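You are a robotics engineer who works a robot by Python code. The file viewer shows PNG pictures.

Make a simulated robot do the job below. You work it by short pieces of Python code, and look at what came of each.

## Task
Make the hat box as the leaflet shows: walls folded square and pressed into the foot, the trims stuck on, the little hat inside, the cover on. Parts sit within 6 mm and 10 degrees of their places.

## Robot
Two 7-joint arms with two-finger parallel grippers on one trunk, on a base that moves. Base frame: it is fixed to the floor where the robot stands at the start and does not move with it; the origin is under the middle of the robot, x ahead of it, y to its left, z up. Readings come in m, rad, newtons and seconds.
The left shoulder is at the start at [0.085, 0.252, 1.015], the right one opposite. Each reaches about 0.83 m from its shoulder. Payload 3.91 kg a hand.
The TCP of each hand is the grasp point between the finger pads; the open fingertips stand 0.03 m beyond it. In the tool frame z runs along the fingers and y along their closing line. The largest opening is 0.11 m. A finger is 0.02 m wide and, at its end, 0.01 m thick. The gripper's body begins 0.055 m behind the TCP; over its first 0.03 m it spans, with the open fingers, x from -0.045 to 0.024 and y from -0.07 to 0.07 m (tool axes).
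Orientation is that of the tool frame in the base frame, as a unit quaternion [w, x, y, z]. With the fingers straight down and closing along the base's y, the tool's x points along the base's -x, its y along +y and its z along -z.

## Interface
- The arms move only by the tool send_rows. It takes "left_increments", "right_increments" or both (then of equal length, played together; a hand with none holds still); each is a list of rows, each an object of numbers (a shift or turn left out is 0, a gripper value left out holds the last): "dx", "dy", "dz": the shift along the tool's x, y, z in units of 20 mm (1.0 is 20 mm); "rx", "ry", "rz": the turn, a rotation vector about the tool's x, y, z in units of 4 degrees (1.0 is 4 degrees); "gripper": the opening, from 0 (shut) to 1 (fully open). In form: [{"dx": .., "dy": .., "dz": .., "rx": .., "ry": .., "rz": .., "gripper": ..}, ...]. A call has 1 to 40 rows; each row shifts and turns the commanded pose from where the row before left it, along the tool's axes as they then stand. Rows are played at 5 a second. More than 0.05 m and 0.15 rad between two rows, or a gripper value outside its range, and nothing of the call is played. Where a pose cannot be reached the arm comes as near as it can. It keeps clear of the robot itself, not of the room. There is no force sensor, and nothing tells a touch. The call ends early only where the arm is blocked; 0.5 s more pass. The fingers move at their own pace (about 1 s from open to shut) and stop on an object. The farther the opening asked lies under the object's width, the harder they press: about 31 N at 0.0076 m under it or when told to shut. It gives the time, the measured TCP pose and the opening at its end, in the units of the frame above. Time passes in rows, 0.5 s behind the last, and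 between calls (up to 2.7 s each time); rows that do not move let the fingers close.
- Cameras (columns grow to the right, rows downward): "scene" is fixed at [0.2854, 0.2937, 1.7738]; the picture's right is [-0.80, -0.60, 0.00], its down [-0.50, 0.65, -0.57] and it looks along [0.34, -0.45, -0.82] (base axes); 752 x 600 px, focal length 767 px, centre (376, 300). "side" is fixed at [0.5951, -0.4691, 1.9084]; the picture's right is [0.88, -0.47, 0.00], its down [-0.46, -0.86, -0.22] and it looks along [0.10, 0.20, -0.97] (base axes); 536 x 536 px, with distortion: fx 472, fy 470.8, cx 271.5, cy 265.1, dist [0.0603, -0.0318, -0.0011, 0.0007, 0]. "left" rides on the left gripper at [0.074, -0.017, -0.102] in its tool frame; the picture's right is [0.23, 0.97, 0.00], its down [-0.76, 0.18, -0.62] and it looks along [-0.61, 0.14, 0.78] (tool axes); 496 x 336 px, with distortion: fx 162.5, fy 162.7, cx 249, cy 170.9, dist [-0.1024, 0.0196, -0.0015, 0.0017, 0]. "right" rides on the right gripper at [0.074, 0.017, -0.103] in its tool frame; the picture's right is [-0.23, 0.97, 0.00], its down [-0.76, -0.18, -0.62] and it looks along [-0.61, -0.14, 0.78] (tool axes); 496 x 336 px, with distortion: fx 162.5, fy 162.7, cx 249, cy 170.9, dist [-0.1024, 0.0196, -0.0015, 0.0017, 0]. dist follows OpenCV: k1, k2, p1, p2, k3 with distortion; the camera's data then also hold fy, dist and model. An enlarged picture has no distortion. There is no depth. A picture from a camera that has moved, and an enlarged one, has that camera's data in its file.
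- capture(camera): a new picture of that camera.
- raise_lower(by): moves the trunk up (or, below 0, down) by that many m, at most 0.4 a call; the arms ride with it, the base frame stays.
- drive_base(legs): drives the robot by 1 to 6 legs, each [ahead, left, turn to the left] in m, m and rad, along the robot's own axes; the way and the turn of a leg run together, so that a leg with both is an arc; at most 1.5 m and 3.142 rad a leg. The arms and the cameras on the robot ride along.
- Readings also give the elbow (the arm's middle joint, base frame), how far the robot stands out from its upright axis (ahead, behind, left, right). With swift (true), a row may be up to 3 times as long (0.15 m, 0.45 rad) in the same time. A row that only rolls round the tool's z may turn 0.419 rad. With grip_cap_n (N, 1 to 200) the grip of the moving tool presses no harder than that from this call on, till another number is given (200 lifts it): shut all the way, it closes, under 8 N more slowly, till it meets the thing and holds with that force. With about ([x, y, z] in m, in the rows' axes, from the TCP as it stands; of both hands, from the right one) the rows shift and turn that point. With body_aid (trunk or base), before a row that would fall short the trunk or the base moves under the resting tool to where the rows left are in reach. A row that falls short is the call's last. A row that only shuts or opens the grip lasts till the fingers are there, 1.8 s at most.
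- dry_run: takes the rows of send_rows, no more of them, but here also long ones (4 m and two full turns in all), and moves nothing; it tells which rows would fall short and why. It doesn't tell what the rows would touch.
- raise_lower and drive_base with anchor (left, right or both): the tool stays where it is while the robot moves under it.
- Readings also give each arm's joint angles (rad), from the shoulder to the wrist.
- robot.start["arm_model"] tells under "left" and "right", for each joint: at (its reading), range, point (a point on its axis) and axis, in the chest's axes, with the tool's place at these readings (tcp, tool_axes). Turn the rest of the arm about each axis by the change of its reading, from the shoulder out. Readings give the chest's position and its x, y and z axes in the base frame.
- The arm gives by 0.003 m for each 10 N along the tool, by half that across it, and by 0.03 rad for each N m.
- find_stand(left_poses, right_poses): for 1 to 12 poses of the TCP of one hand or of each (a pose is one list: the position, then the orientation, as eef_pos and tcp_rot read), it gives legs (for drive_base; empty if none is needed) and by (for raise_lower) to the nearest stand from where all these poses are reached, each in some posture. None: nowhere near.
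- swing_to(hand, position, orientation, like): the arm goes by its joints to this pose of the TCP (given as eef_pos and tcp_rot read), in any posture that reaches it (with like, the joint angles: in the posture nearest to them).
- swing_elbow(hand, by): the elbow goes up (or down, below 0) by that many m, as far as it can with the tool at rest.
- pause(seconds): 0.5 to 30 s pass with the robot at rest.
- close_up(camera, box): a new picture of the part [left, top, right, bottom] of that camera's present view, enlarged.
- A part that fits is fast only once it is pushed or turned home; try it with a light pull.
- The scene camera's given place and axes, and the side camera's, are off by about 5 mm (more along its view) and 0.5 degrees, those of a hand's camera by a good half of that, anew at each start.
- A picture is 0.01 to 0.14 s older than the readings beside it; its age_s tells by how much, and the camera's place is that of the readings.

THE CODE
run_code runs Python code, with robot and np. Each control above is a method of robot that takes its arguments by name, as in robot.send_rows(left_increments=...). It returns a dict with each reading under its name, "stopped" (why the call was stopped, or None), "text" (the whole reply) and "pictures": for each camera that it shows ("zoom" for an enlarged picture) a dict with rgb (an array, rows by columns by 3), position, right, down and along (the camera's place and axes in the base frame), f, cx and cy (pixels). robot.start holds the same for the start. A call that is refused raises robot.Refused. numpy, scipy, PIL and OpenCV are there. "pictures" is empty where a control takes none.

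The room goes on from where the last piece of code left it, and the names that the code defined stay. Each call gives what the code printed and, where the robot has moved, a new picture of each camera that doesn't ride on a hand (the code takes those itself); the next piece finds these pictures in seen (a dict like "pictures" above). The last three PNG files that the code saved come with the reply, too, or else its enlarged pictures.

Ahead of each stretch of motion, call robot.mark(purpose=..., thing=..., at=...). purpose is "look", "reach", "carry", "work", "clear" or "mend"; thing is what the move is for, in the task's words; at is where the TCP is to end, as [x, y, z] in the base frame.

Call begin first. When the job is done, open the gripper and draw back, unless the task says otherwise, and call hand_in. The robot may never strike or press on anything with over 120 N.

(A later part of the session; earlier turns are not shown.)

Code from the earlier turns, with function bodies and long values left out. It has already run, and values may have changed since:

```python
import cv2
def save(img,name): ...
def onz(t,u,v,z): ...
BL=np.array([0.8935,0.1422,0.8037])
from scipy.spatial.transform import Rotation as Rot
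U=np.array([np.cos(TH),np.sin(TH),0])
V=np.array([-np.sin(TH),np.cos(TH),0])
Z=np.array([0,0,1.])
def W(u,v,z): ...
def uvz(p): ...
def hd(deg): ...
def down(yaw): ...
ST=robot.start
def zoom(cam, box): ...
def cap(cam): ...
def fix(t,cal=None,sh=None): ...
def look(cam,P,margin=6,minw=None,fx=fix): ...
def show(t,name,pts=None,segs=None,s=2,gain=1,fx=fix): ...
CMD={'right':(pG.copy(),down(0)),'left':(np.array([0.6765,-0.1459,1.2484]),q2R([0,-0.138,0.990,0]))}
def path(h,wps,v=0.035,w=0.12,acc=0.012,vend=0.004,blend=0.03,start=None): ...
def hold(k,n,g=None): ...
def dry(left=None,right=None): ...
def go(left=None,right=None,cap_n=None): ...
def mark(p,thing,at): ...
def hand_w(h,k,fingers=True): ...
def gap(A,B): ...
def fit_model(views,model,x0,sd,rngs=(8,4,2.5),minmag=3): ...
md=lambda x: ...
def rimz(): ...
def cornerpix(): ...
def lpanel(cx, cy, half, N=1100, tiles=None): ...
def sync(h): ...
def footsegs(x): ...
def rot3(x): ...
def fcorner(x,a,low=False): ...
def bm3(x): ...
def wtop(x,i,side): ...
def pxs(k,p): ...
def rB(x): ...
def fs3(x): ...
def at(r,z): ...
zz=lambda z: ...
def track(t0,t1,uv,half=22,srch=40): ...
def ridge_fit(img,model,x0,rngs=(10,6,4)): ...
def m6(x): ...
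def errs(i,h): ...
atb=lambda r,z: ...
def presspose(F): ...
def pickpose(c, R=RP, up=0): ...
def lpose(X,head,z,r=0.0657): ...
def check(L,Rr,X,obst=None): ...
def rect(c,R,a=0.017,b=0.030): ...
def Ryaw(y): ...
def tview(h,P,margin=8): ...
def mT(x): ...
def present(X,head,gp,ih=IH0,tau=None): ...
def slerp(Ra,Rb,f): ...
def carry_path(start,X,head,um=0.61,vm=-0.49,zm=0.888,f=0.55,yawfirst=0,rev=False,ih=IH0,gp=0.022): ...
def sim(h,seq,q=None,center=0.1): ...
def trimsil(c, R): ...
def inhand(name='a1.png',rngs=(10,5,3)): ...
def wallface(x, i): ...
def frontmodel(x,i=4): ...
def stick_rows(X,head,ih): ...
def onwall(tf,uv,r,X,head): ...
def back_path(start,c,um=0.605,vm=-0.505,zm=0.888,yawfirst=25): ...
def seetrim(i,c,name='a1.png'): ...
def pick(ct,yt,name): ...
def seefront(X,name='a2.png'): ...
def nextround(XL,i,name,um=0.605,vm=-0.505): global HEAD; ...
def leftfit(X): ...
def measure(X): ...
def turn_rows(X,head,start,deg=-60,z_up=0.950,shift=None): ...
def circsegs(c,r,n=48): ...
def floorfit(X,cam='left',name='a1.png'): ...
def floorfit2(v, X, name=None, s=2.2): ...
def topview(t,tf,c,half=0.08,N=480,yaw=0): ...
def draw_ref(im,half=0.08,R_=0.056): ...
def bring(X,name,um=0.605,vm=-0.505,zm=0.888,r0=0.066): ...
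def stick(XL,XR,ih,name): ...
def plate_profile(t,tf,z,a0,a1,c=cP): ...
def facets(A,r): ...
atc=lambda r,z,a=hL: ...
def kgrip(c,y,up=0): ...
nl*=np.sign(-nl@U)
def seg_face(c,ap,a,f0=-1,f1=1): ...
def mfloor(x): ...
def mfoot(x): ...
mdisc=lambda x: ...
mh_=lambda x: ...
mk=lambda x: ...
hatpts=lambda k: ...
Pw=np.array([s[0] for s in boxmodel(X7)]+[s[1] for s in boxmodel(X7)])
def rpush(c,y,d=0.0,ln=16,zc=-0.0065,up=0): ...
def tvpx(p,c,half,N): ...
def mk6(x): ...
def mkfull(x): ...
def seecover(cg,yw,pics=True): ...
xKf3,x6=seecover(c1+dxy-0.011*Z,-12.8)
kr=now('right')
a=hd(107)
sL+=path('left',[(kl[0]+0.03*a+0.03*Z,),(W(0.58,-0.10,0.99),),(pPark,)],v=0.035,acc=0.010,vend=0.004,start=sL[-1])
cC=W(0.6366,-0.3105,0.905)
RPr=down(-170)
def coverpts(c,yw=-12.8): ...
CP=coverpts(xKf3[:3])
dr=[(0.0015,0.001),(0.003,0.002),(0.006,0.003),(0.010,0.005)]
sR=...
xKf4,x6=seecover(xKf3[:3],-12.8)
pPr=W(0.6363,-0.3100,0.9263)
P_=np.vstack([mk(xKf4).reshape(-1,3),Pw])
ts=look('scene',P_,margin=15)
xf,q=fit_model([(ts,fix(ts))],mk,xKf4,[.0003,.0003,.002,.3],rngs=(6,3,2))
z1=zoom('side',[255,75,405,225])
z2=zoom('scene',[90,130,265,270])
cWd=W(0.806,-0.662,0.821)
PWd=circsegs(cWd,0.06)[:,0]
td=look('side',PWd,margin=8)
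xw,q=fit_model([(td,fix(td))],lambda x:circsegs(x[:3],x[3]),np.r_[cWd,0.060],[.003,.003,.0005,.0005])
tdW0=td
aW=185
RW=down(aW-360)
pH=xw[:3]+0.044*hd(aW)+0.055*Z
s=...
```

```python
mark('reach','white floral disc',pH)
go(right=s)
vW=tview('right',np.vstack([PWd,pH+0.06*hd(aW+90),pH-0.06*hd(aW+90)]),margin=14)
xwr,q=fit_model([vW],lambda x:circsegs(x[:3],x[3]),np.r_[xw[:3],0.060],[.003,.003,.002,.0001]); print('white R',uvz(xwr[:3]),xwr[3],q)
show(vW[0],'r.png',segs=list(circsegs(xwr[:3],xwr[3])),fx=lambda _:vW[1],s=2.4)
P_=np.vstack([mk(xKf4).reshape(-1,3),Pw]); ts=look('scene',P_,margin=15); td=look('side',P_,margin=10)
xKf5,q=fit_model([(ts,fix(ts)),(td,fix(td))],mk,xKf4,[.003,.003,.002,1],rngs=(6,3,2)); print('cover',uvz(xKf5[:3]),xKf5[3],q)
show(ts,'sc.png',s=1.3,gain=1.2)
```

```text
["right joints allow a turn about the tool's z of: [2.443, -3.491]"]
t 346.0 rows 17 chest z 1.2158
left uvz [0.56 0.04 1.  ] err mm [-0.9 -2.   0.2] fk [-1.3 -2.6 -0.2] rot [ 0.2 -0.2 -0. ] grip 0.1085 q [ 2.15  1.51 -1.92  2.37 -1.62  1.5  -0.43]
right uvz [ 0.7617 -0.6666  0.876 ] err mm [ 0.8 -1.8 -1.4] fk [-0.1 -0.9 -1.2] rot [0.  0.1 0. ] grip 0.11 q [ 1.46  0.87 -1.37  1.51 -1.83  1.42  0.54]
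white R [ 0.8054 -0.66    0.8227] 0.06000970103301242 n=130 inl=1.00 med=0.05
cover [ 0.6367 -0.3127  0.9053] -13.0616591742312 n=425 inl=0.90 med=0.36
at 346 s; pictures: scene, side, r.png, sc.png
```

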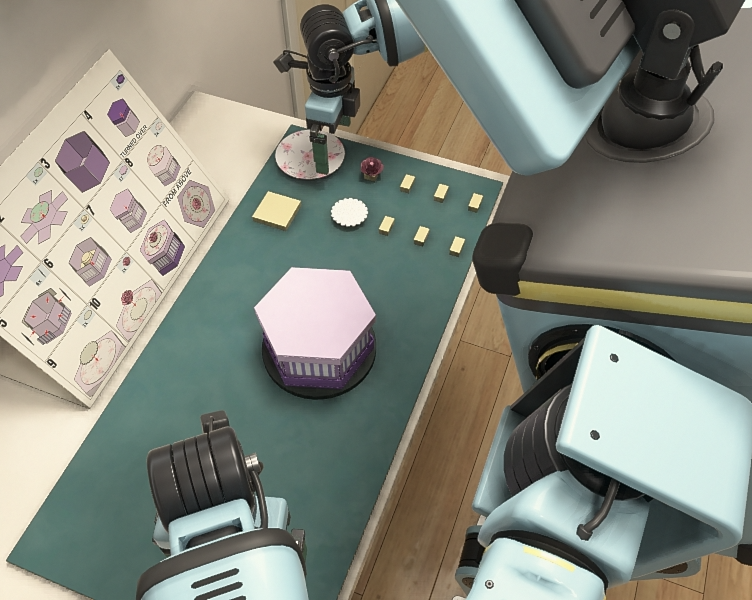

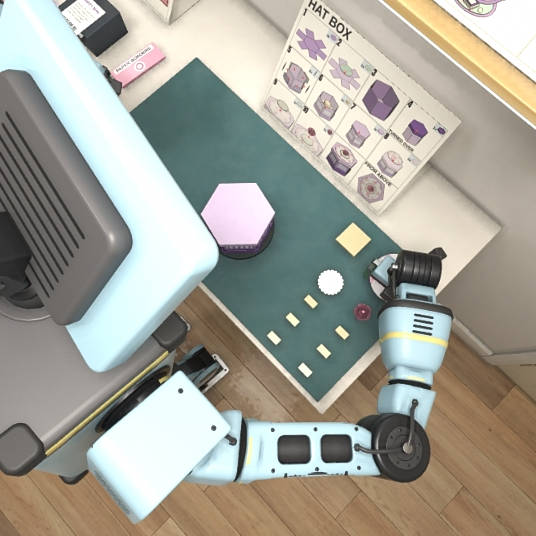

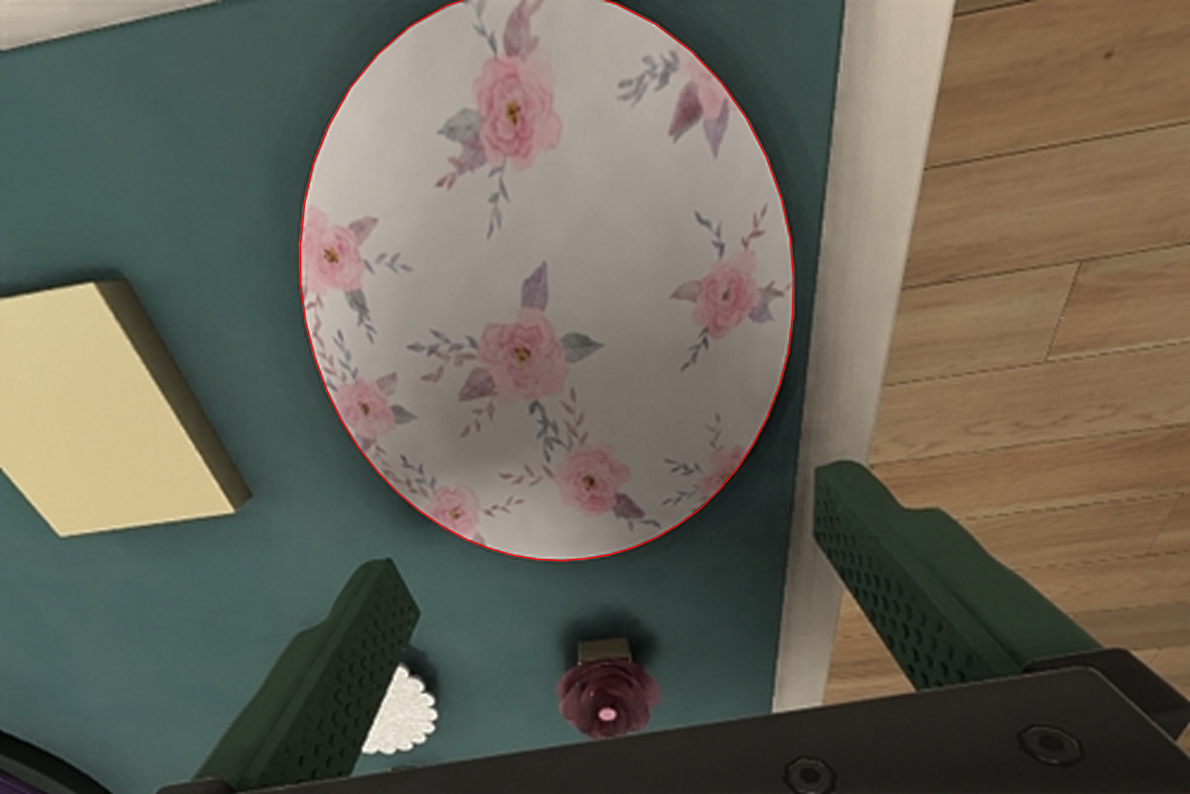

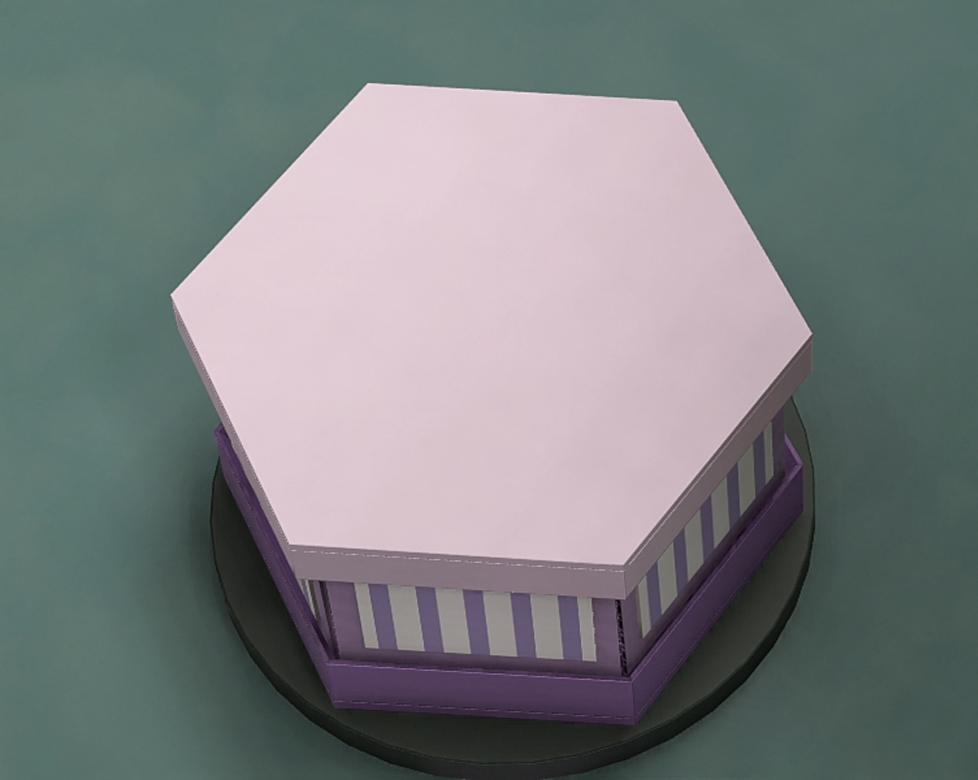

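```python
cw=xwr[:3].copy(); zG=0.0245
pG=cw+0.0325*hd(aW)+zG*Z
s=path('right',[(cw+0.042*hd(aW)+(zG+0.012)*Z,RW,0.11),(cw+0.041*hd(aW)+zG*Z,RW,0.11),(pG,RW,0.11)],v=0.008,acc=0.004,vend=0.001,blend=0.002)
s+=hold(s[-1],1)+hold(s[-1],5,0.104)
mark('reach','white floral disc',pG)
go(right=s,cap_n=6)
def disctool(h='right',x0=None,r=0.060,name='r.png'):
    p,R=CMD[h]; c=p+R@np.array(x0)
    v=tview(h,np.vstack([circsegs(c,r*1.15)[:,0]]),margin=8)
    def m(x):
        Rt=Rot.from_rotvec(np.radians(x[3])*R[:,0]+np.radians(x[4])*R[:,1]).as_matrix()
        return p+R@x[:3]+circsegs(np.zeros(3),r)@Rt.T
    x,q=fit_model([v],m,np.r_[x0,0,0],[.003,.003,.002,2,3]); print('in tool mm',(x[:3]*1000).round(1),'tilt',x[3:].round(1),q,'world',uvz(p+R@x[:3]))
    show(v[0],name,segs=list(m(x)),fx=lambda _:v[1],s=2.2,gain=1.2); return x,v
xt,vG=disctool(x0=[0.034,0,zG])
```

```text
["right joints allow a turn about the tool's z of: [2.618, -3.491]"]
t 349.0 rows 13 chest z 1.2157
left uvz [0.56 0.04 1.  ] err mm [-1.2 -2.1  0.2] fk [-1.2 -2.2 -0.2] rot [ 0.2 -0.2 -0. ] grip 0.1085 q [ 2.15  1.51 -1.92  2.37 -1.62  1.5  -0.43]
right uvz [ 0.773  -0.6628  0.8472] err mm [-1.7 -1.7 -0.3] fk [-1.1 -2.4 -0.7] rot [0.  0.3 0. ] grip 0.1095 q [ 1.43  0.82 -1.39  1.41 -1.85  1.38  0.5 ]
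in tool mm [33.7 -0.1 24.5] tilt [0.3 0.4] n=144 inl=1.00 med=0.04 world [ 0.8066 -0.6598  0.8227]
at 349 s; pictures: scene, side, r.png
```

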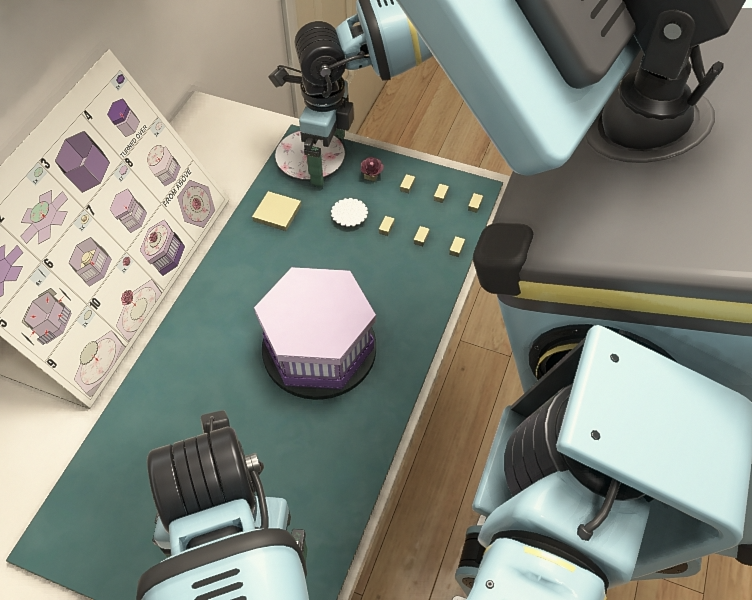

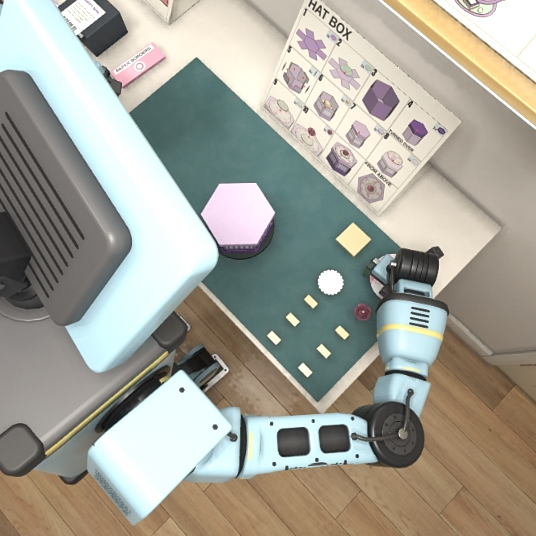

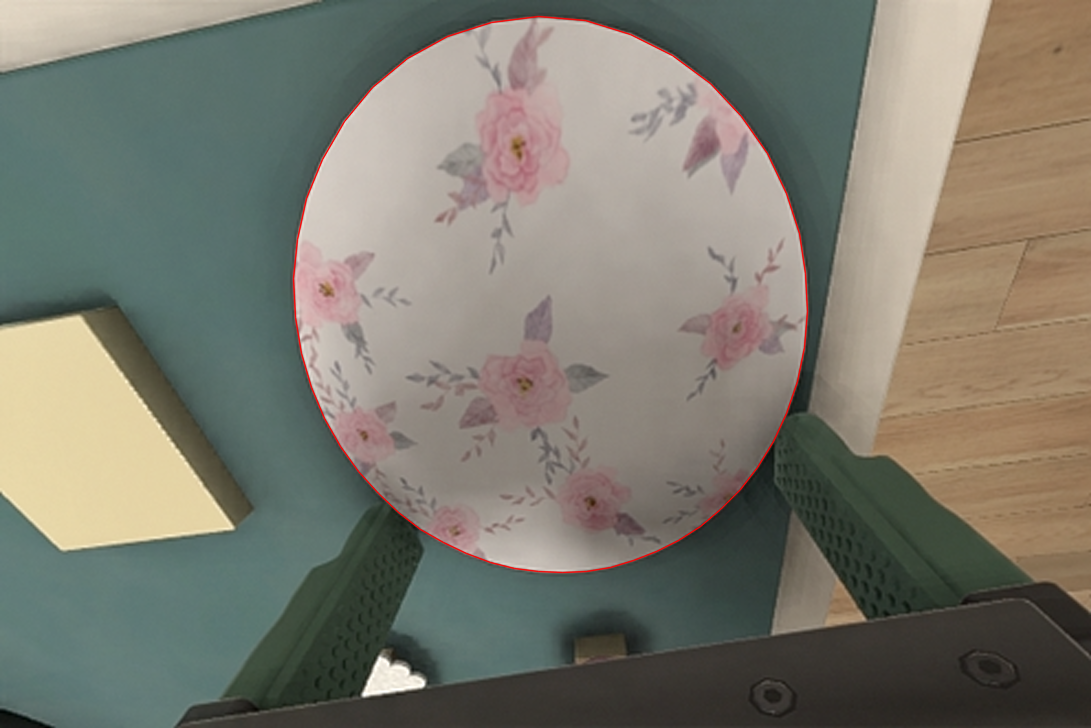

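```python
s=path('right',[(pG+0.014*Z,RW,0.104)],v=0.007,acc=0.003,vend=0.004)
mark('carry','white floral disc',s[-1][0])
go(right=s)
xt,vG=disctool(x0=xt[:3])
```

```text
["right joints allow a turn about the tool's z of: [2.443, -3.491]"]
t 350.2 rows 4 chest z 1.2157
left uvz [0.56 0.04 1.  ] err mm [-1.1 -2.   0.1] fk [-1.  -2.2 -0.3] rot [ 0.2 -0.2 -0. ] grip 0.1085 q [ 2.15  1.51 -1.92  2.37 -1.62  1.5  -0.43]
right uvz [ 0.773  -0.6628  0.8612] err mm [ 1.  -0.9 -1. ] fk [ 0.5 -1.1 -0.6] rot [-0.  -0.1  0. ] grip 0.1095 q [ 1.45  0.83 -1.38  1.44 -1.84  1.4   0.51]
in tool mm [33.7 -0.1 24.6] tilt [0.4 0.2] n=143 inl=1.00 med=0.10 world [ 0.8066 -0.6598  0.8366]
at 350 s; pictures: scene, side, r.png
```

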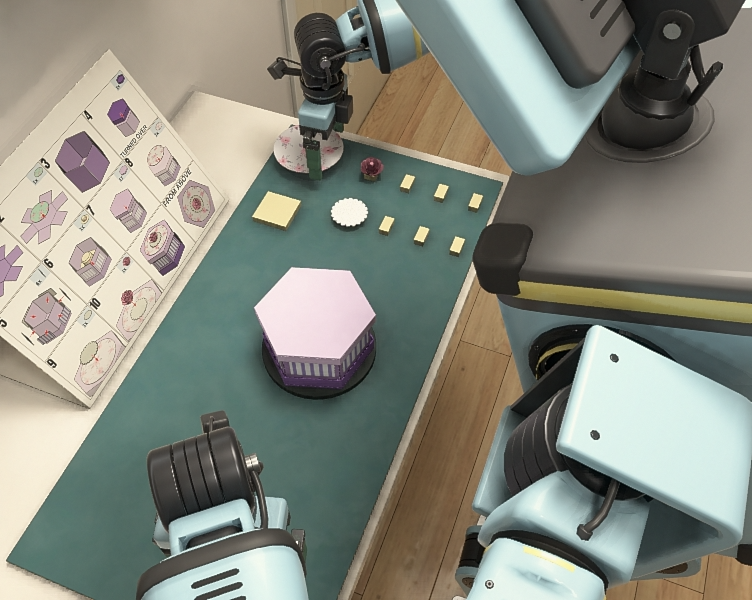

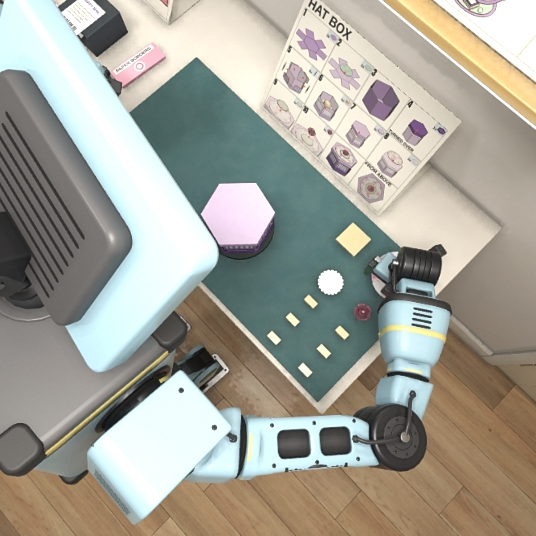

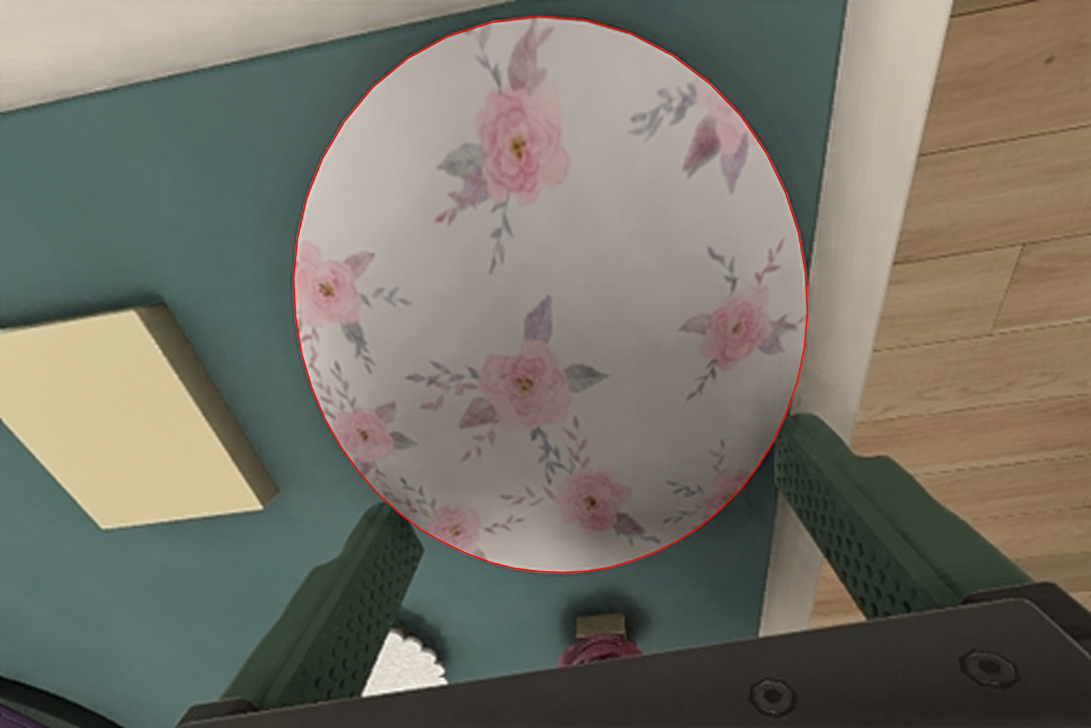

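```python
z2=zoom('scene',[140,150,266,250]); 
im1=lpanel(1310,925,0.045,N=700,tiles=[z2])
im2=topview(tdW0,fix(tdW0),xw[:3],0.085,700,0)
save(np.hstack([np.asarray(im1),im2]),'cmp.png')
```

```text
at 350 s; pictures: cmp.png
```

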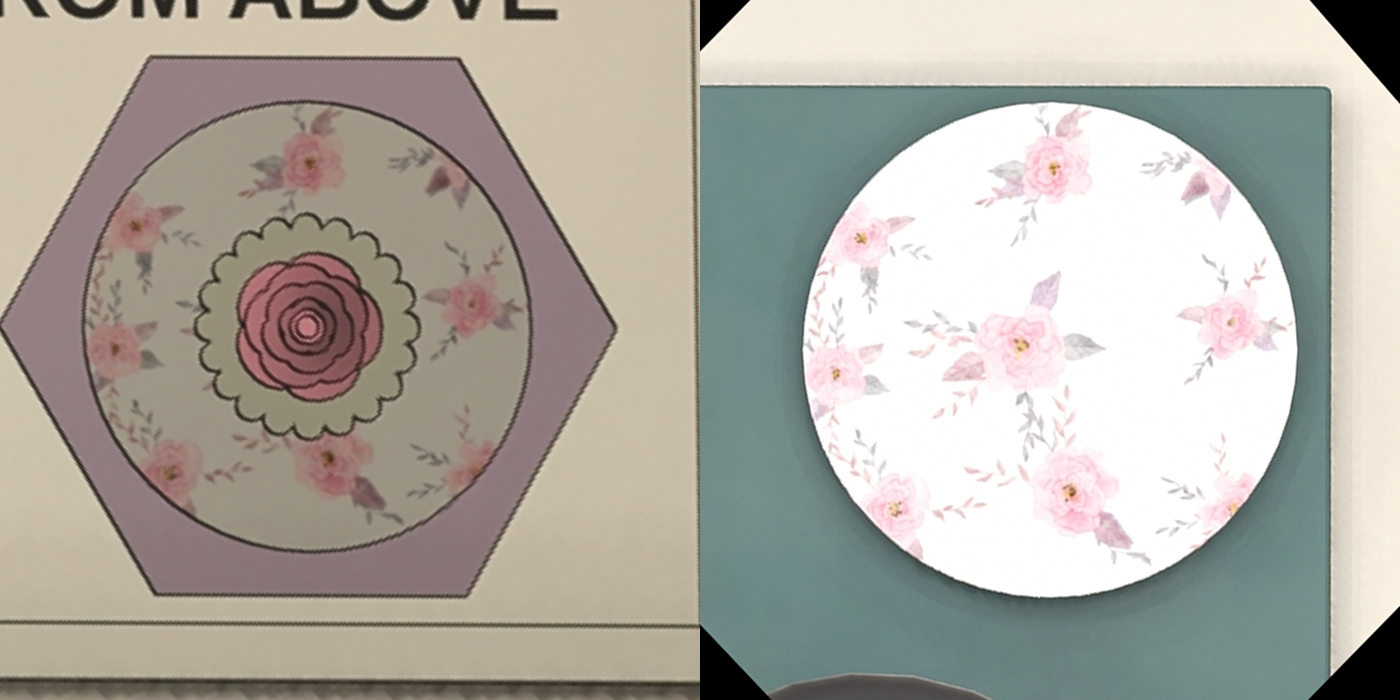

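```python
RW2=down(aW-13-360); cCov=W(0.6363,-0.3100,0.9053)
def tcp_for(c,R,xt): return c-R@np.r_[xt[:2],0]
pPl=tcp_for(cCov,RW2,xt)+0.031*Z
s=path('right',[(pG+0.075*Z+0.03*hd(120),slerp(RW,RW2,.1),0.104),(W(0.66,-0.44,0.968),slerp(RW,RW2,.8)),(pPl+0.028*Z,RW2),(pPl+0.008*Z,RW2)],v=0.03,acc=0.006,vend=0.002,blend=0.03)
dpts=lambda k:k[0]+(np.r_[xt[:3]]+np.array([[0.06*np.cos(t),0.06*np.sin(t),0.0015] for t in np.linspace(0,6.28,60)]))@k[1].T
print(len(s),[gap(hand_w('right',x),CP) for x in s],[gap(dpts(x),CP) for x in s])
mark('carry','white floral disc',s[-1][0])
go(right=s)
xt,vG=disctool(x0=xt[:3])
vR=tview('right',np.vstack([mk(np.r_[cCov,-13]).reshape(-1,3)]),margin=10)
xc,q=fit_model([vR],mk,np.r_[cCov,-13],[.003,.003,.002,1]); print('cover R',uvz(xc[:3]),xc[3].round(1),q)
show(vR[0],'r.png',segs=list(mk(xc)),fx=lambda _:vR[1],s=2.2,gain=1.2)
ts=look('scene',P_,margin=15); show(ts,'sc.png',s=1.3,gain=1.2)
```

```text
22 [225, 222, 217, 211, 203, 182, 154, 127, 100, 76, 51, 33, 32, 32, 31, 31, 30, 29, 26, 21, 13, 9] [253, 249, 242, 233, 221, 200, 172, 144, 116, 90, 65, 44, 36, 36, 35, 34, 34, 33, 30, 25, 17, 13]
["right joints allow a turn about the tool's z of: [1.222, -4.712]"]
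t 355.0 rows 22 chest z 1.2163
left uvz [0.56 0.04 1.  ] err mm [-1.1 -1.9  0.1] fk [-0.8 -2.7  0.2] rot [ 0.2 -0.2 -0. ] grip 0.1085 q [ 2.15  1.5  -1.92  2.37 -1.62  1.5  -0.43]
right uvz [ 0.6029 -0.3054  0.9443] err mm [ 0.9 -1.9  0.2] fk [-0.6 -2.5  0.7] rot [ 0.2 -0.4  0.1] grip 0.1095 q [ 1.54  0.18 -1.46  1.87 -1.89  1.72  1.78]
in tool mm [33.7 -0.1 24.7] tilt [0.3 0.2] n=137 inl=0.91 med=0.15 world [ 0.6362 -0.31    0.9196]
cover R [ 0.6361 -0.3095  0.9046] -13.2 n=105 inl=0.91 med=0.11
at 355 s; pictures: scene, side, r.png, sc.png
```

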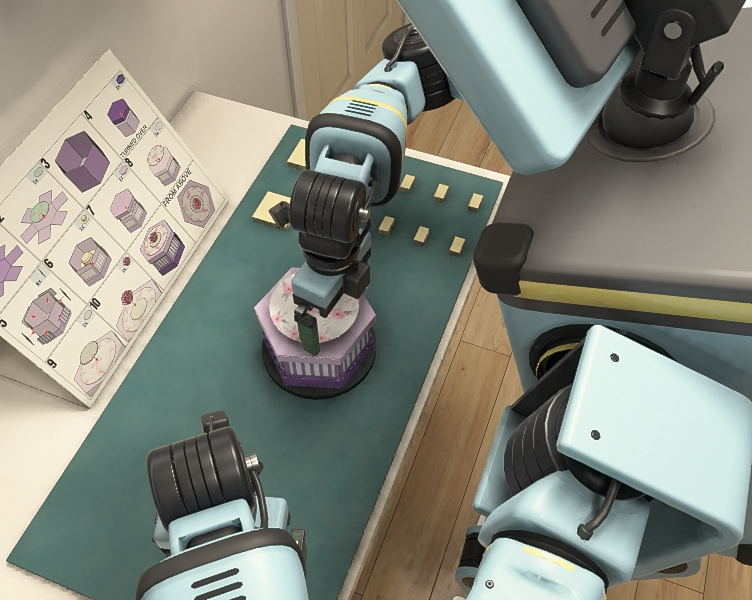

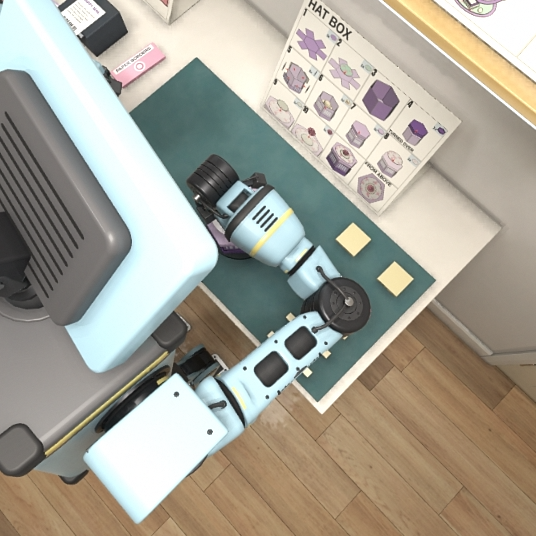

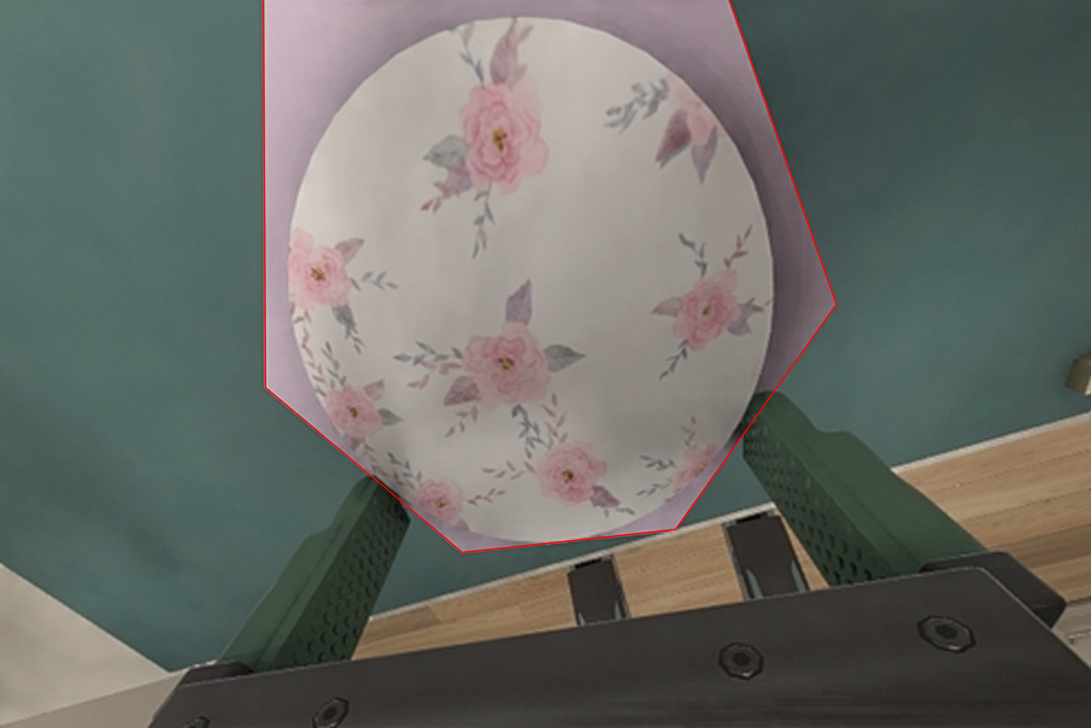

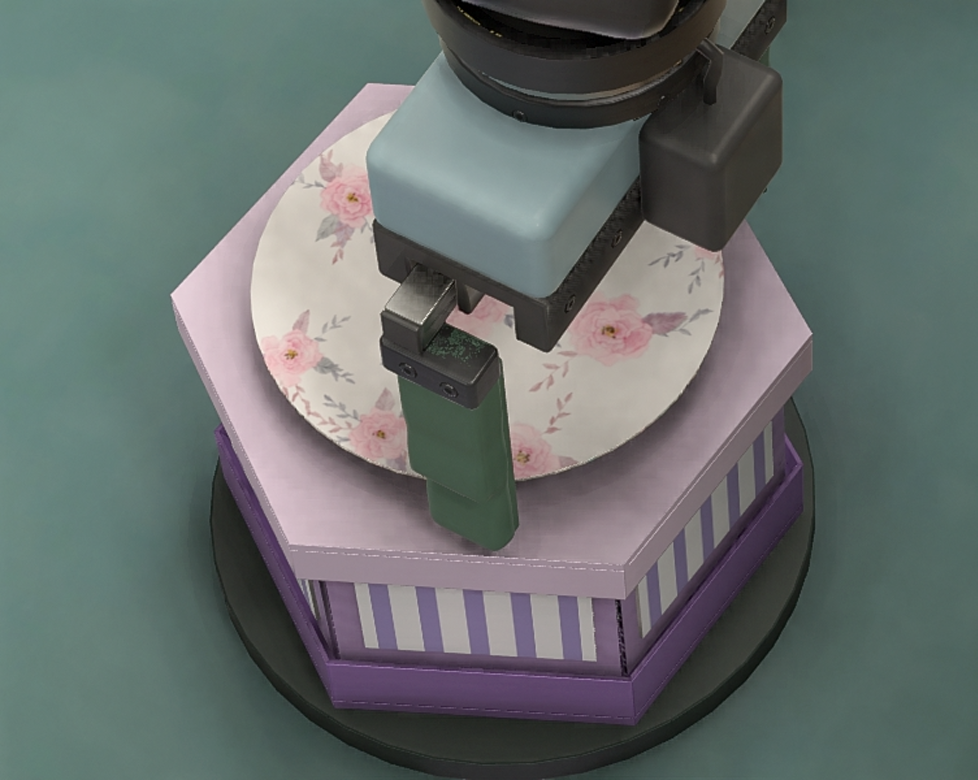

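```python
pPl=tcp_for(np.r_[xc[:2],0.905],RW2,xt)+0.031*Z
s=path('right',[(pPl,RW2,0.104)],v=0.004,acc=0.003,vend=0.001)
mark('carry','white floral disc',pPl)
go(right=s)
b=hd(172)
s=[(pPl,RW2,0.11)]*2+[(pPl+0.002*b,RW2,0.11),(pPl+0.005*b+0.001*Z,RW2,0.11),(pPl+0.008*b+0.004*Z,RW2,0.11)]
pHv=np.r_[xc[:2],0.9505]
s+=path('right',[(pPl+0.009*b+0.018*Z,RW2,0.105),(pHv+0.010*Z+0.012*b,RW2,0.03),(pHv,RW2,0.0)],v=0.010,acc=0.005,vend=0.003,blend=0.008,start=s[-1])
print([(round(k[0][2]-0.03-0.907,3),round(k[2],3)) for k in s])
mark('clear','white floral disc',pHv)
go(right=s,cap_n=22)
def seetop(r,z,name='r.png',c=None):
    c=np.r_[xc[:2],z] if c is None else c
    vR=tview('right',np.vstack([mk(xc).reshape(-1,3)]),margin=10)
    xc2,q=fit_model([vR],mk,xc,[.003,.003,.002,1]); print('cover R',uvz(xc2[:3]),xc2[3].round(1),q)
    xd,q=fit_model([vR],lambda x:circsegs(x[:3],r),c,[.003,.003,.002],rngs=(12,6,3)); print('disc R',uvz(xd[:3]),q,'rel mm',(np.array([(xd-xc2[:3])@e for e in(U,V,Z)])*1000).round(1))
    show(vR[0],name,segs=list(circsegs(xd[:3],r)),fx=lambda _:vR[1],s=2.2,gain=1.2); return xc2,xd
xc2,xd=seetop(0.060,0.9065)
ts=look('scene',P_,margin=15); show(ts,'sc.png',s=1.3,gain=1.2)
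```

```text
["right joints allow a turn about the tool's z of: [1.396, -4.712]"]
t 355.9 rows 3 chest z 1.2162
left uvz [0.56 0.04 1.  ] err mm [-1.1 -1.9  0.1] fk [-0.8 -2.7  0.1] rot [ 0.2 -0.2 -0. ] grip 0.1085 q [ 2.15  1.5  -1.92  2.37 -1.62  1.5  -0.43]
right uvz [ 0.6028 -0.3049  0.936 ] err mm [-0.2 -1.7 -0.4] fk [-0.1 -2.   0.1] rot [ 0.  -0.4  0.1] grip 0.1095 q [ 1.53  0.18 -1.47  1.86 -1.91  1.7   1.78]
[(np.float64(-0.001), 0.11), (np.float64(-0.001), 0.11), (np.float64(-0.001), 0.11), (np.float64(0.0), 0.11), (np.float64(0.003), 0.11), (np.float64(0.006), 0.109), (np.float64(0.012), 0.107), (np.float64(0.018), 0.094), (np.float64(0.02), 0.07), (np.float64(0.022), 0.047), (np.float64(0.021), 0.025), (np.float64(0.017), 0.01), (np.float64(0.013), 0.0)]
["right joints allow a turn about the tool's z of: [1.396, -4.712]"]
t 359.0 rows 13 chest z 1.2163
left uvz [0.56 0.04 1.  ] err mm [-1.  -2.1  0.2] fk [-0.8 -2.8  0.2] rot [ 0.2 -0.2 -0. ] grip 0.1085 q [ 2.15  1.5  -1.92  2.37 -1.62  1.5  -0.43]
right uvz [ 0.6361 -0.3095  0.9505] err mm [ 0.6 -0.4  0.1] fk [-0.1 -1.8 -0. ] rot [ 0.2 -0.3  0.1] grip 0.0568 q [ 1.56  0.18 -1.43  1.78 -1.87  1.7   1.68]
cover R [ 0.6358 -0.31    0.9055] -13.1 n=135 inl=0.96 med=0.12
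disc R [ 0.6401 -0.3145  0.9045] n=18 inl=0.67 med=0.40 rel mm [ 4.4 -4.5 -1. ]
at 361 s; pictures: scene, side, r.png, sc.png
```

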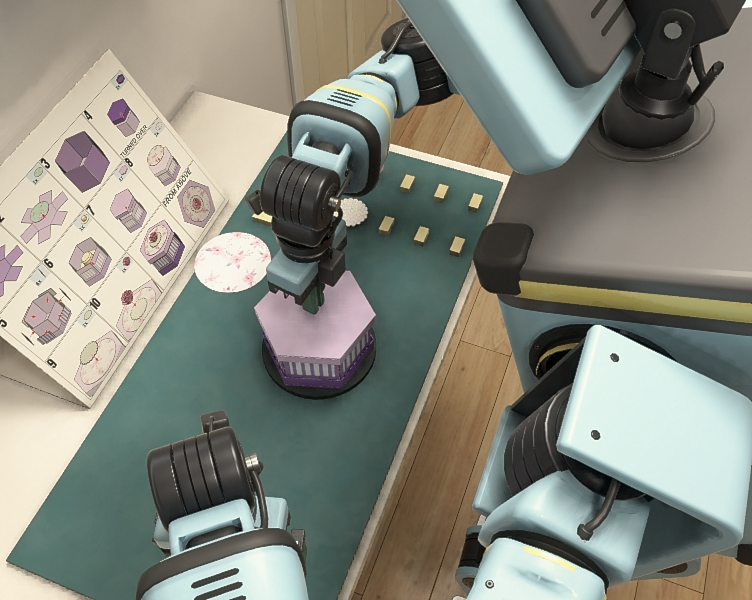

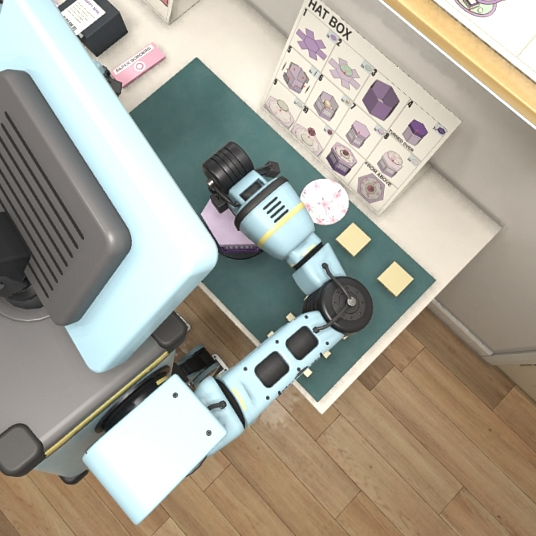

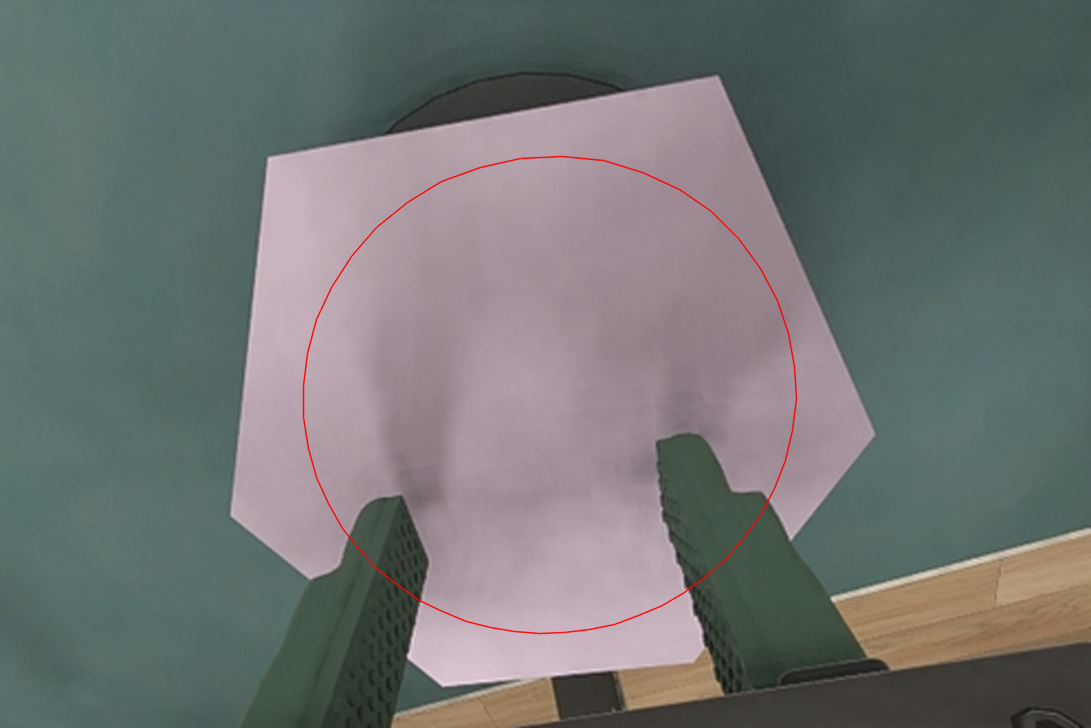

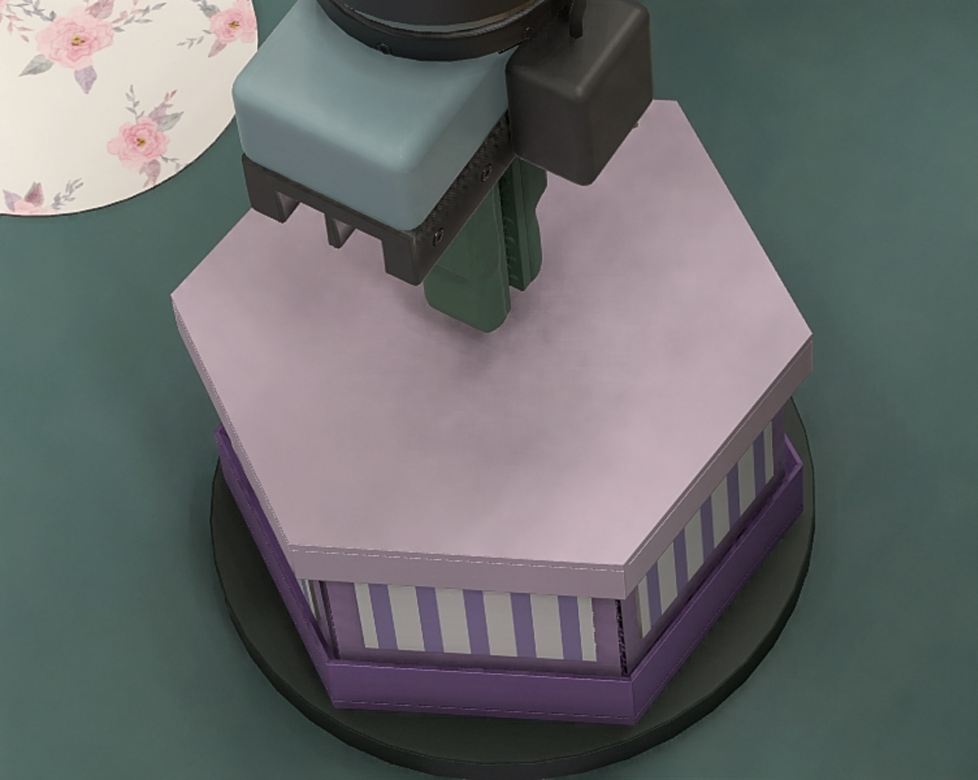

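```python
td0=cap('side'); g=onz(fix(td0),324,202,0.809); print(uvz(g))
PWd=circsegs(g,0.075)[:,0]
td=look('side',PWd,margin=8); ts=look('scene',PWd,margin=8)
def mt(x,r=0.060):
    Rt=Rot.from_rotvec(np.radians(x[3])*U+np.radians(x[4])*V).as_matrix()
    return x[:3]+circsegs(np.zeros(3),r)@Rt.T
xm,q=fit_model([(td,fix(td)),(ts,fix(ts))],mt,np.r_[g,0,0],[.004,.004,.003,2,2],rngs=(20,10,5,2.5)); print('white',uvz(xm[:3]),xm[3:],q)
show(td,'sd.png',segs=list(mt(xm)),s=1.8); show(ts,'sc.png',s=1.4,gain=1.1)
save(topview(td,fix(td),xm[:3],0.12,900,0),'top.png')
print(ST)
```

```text
t_tcp_rot': [-0.002, 0.875, -0.484, 0.0], 'left_grip_width': 0.1085, 'left_joint angles': [2.149, 1.504, -1.916, 2.365, -1.621, 1.501, -0.426], 'left_elbow': [0.257, 0.3326, 1.2114], 'right_eef_pos': [0.6973, -0.1233, 0.9506], 'right_tcp_rot': [-0.002, 0.998, 0.07, 0.002], 'right_grip_width': 0.0568, 'right_joint angles': [1.562, 0.183, -1.433, 1.775, -1.874, 1.703, 1.682], 'right_elbow': [0.7469, -0.4274, 1.1065], 'trunk travel left (down, up)': [-0.465, 0.049], 'robot x, y, heading': [0.3241, -0.2519, 0.275], 'stands out': [0.49, 0.28, 0.651, 0.338], 'chest position': [0.3453, -0.2464, 1.2163], 'chest axes': [[0.9152, 0.2572, -0.3103], [-0.2706, 0.9627, 0.0], [0.2988, 0.0839, 0.9506]], 'pictures': {'scene': {'position': array([0.2854, 0.2937, 1.7738]), 'right': array([-0.7972, -0.6037,  0.    ]), 'down': array([-0.4957,  0.6547, -0.5706]), 'along': array([ 0.3445, -0.4549, -0.8212]), 'f': 767.3, 'cx': 376.0, 'cy': 300.0, 'age_s': 0.059, 'rgb': array([[[151, 141, 128],
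        [150, 139, 127],
        [149, 138, 127],
        ...,
        [157, 142, 121],
        [156, 142, 120],
        [157, 143, 120]],

       [[150, 140, 127],
        [149, 139, 126],
        [148, 138, 125],
        ...,
        [157, 141, 120],
        [157, 142, 120],
        [156, 142, 120]],

       [[149, 140, 125],
        [149, 139, 125],
        [148, 139, 125],
        ...,
        [156, 140, 119],
        [156, 140, 120],
        [156, 141, 120]],

       ...,

       [[247, 237, 214],
        [247, 237, 215],
        [247, 237, 214],
        ...,
        [ 72,  81,  80],
        [ 72,  81,  80],
        [ 71,  80,  79]],

       [[248, 238, 215],
        [248, 237, 214],
        [248, 237, 215],
        ...,
        [ 74,  82,  81],
        [ 71,  80,  78],
        [ 72,  82,  80]],

       [[248, 237, 214],
        [249, 238, 216],
        [249, 238, 217],
        ...,
        [ 72,  81,  80],
        [ 71,  81,  78],
        [ 71,  81,  79]]], shape=(600, 752, 3), dtype=uint8)}, 'right': {'position': array([ 0.2641, -0.2527,  1.25  ]), 'right': array([0.2248, 0.9744, 0.0004]), 'down': array([ 0.7612, -0.1758,  0.6244]), 'along': array([ 0.6084, -0.14  , -0.7812]), 'f': 162.5, 'cx': 249.0, 'cy': 170.9, 'fy': 162.7, 'dist': array([-0.1024,  0.0196, -0.0015,  0.0017,  0.    ]), 'model': 'radial', 'age_s': 0.022, 'rgb': array([[[144, 110,  79],
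        [143, 109,  77],
        [144, 110,  78],
        ...,
        [134,  98,  65],
        [130,  94,  61],
        [130,  94,  61]],

       [[142, 107,  77],
        [143, 109,  78],
        [143, 109,  78],
        ...,
        [129,  94,  61],
        [129,  94,  60],
        [133,  97,  63]],

       [[142, 107,  78],
        [144, 110,  80],
        [144, 110,  80],
        ...,
        [128,  94,  60],
        [134, 101,  66],
        [144, 109,  73]],

       ...,

       [[221, 204, 182],
        [220, 204, 181],
        [219, 203, 181],
        ...,
        [104, 127, 129],
        [105, 128, 130],
        [103, 126, 129]],

       [[220, 203, 181],
        [220, 204, 181],
        [218, 202, 179],
        ...,
        [104, 126, 129],
        [103, 126, 130],
        [102, 126, 130]],

       [[218, 201, 179],
        [219, 202, 180],
        [220, 204, 181],
        ...,
        [104, 125, 130],
        [102, 125, 129],
        [103, 126, 131]]], shape=(336, 496, 3), dtype=uint8)}, 'left': {'position': array([ 0.2913, -0.0098,  1.1614]), 'right': array([-0.2287,  0.9735,  0.0002]), 'down': array([0.7615, 0.1787, 0.6229]), 'along': array([ 0.6064,  0.1426, -0.7822]), 'f': 162.5, 'cx': 249.0, 'cy': 170.9, 'fy': 162.7, 'dist': array([-0.1024,  0.0196, -0.0015,  0.0017,  0.    ]), 'model': 'radial', 'age_s': 0.035, 'rgb': array([[[175, 139, 100],
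        [175, 140, 102],
        [175, 140, 102],
        ...,
        [142, 130, 116],
        [145, 133, 118],
        [148, 136, 122]],

       [[173, 137, 101],
        [173, 138, 101],
        [176, 140, 103],
        ...,
        [145, 134, 119],
        [147, 135, 121],
        [148, 136, 123]],

       [[175, 139, 102],
        [176, 140, 103],
        [174, 139, 102],
        ...,
        [148, 137, 122],
        [148, 137, 123],
        [147, 136, 123]],

       ...,

       [[199, 190, 177],
        [199, 190, 177],
        [197, 190, 180],
        ...,
        [105, 109, 107],
        [105, 109, 108],
        [103, 108, 107]],

       [[200, 190, 178],
        [199, 191, 179],
        [195, 192, 182],
        ...,
        [108, 112, 110],
        [106, 110, 109],
        [106, 109, 109]],

       [[198, 187, 176],
        [198, 190, 179],
        [192, 190, 182],
        ...,
        [108, 112, 111],
        [108, 111, 111],
        [107, 110, 111]]], shape=(336, 496, 3), dtype=uint8)}, 'side': {'position': array([ 0.5951, -0.4691,  1.9084]), 'right': array([ 0.8819, -0.4715,  0.    ]), 'down': array([-0.4597, -0.8597, -0.2227]), 'along': array([ 0.105 ,  0.1964, -0.9749]), 'f': 472.0, 'cx': 271.5, 'cy': 265.1, 'fy': 470.8, 'dist': array([ 0.0603, -0.0318, -0.0011,  0.0007,  0.    ]), 'model': 'radial', 'age_s': 0.103, 'rgb': array([[[254, 187, 191],
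        [252, 187, 191],
        [251, 190, 194],
        ...,
        [255, 255, 255],
        [255, 255, 255],
        [255, 255, 255]],

       [[253, 188, 192],
        [254, 194, 196],
        [246, 194, 196],
        ...,
        [255, 255, 255],
        [254, 254, 254],
        [254, 254, 255]],

       [[253, 193, 195],
        [241, 189, 189],
        [203, 164, 161],
        ...,
        [253, 253, 253],
        [255, 255, 255],
        [255, 255, 255]],

       ...,

       [[151, 123,  93],
        [149, 120,  92],
        [148, 119,  91],
        ...,
        [181, 152, 115],
        [180, 151, 114],
        [183, 155, 117]],

       [[150, 121,  92],
        [152, 122,  93],
        [150, 120,  92],
        ...,
        [182, 153, 116],
        [180, 150, 114],
        [180, 151, 114]],

       [[152, 122,  93],
        [153, 123,  94],
        [152, 121,  93],
        ...,
        [182, 153, 116],
        [178, 148, 111],
        [179, 149, 112]]], shape=(536, 536, 3), dtype=uint8)}}, 'arm_model': {'left': {'at': [2.46632, 0.18326, -1.12434, 1.82317, -1.14389, 1.95704, -1.35088], 'range': [[-1.15192, 2.96706], [-0.40143, 2.56563], [-2.56563, 2.56563], [0.03491, 2.51327], [-2.86234, 2.86234], [-2.00713, 2.00713], [-3.00197, 3.00197]], 'point': [[0.02, 0.182, 0.0], [0.02, 0.252, 0.0], [0.0814, 0.2702, 0.0766], [0.2175, 0.286, 0.2673], [0.1963, 0.1958, 0.3117], [0.1168, 0.0069, 0.3522], [0.1483, 0.0069, 0.3071]], 'axis': [[0.0, -1.0, 0.0], [-0.7805, 0.0, 0.6252], [-0.6147, -0.1822, -0.7674], [0.7532, -0.4245, -0.5025], [0.3803, 0.9043, -0.1939], [0.8004, -0.2168, 0.5588], [-0.5724, 0.0, 0.8199]], 'slides': [False, False, False, False, False, False, False], 'tcp': [0.2256, 0.0069, 0.1964], 'tool_axes': [[-0.8199, -0.0014, -0.5724], [-0.0011, 1.0, -0.0008], [0.5724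, 0.0, -0.8199]]}, 'right': {'at': [0.56915, 2.35969, 0.7477, 1.94534, 2.55743, -1.72945, 0.79779], 'range': [[-1.15192, 2.96706], [-0.40143, 2.56563], [-2.56563, 2.56563], [0.03491, 2.51327], [-2.86234, 2.86234], [-2.00713, 2.00713], [-3.00197, 3.00197]], 'point': [[0.02, -0.182, 0.0], [0.02, -0.252, 0.0], [-0.0182, -0.3223, 0.0597], [-0.0965, -0.472, 0.2229], [-0.0565, -0.4169, 0.2999], [0.0426, -0.2693, 0.4095], [0.0741, -0.2693, 0.3645]], 'axis': [[0.0, -1.0, 0.0], [-0.8424, 0.0, -0.5389], [-0.3824, -0.7046, 0.5978], [-0.8512, 0.5204, 0.0689], [0.4746, 0.7068, 0.5246], [0.5863, -0.6984, 0.4105], [0.5733, -0.0003, -0.8194]], 'slides': [False, False, False, False, False, False, False], 'tcp': [0.1515, -0.2693, 0.2538], 'tool_axes': [[-0.8194, 0.0, -0.5733], [0.0002, 1.0, -0.0002], [0.5733, -0.0003, -0.8194]]}}, "right joints allow a turn about the tool's z of": [1.396, -4.712], "left joints allow a turn about the tool's z of": [2.443, -3.316], 'stopped in row 16 (left hand)': 'the arm was blocked; the commanded pose is now the measured one'}
at 361 s; pictures: sd.png, sc.png, top.png
```

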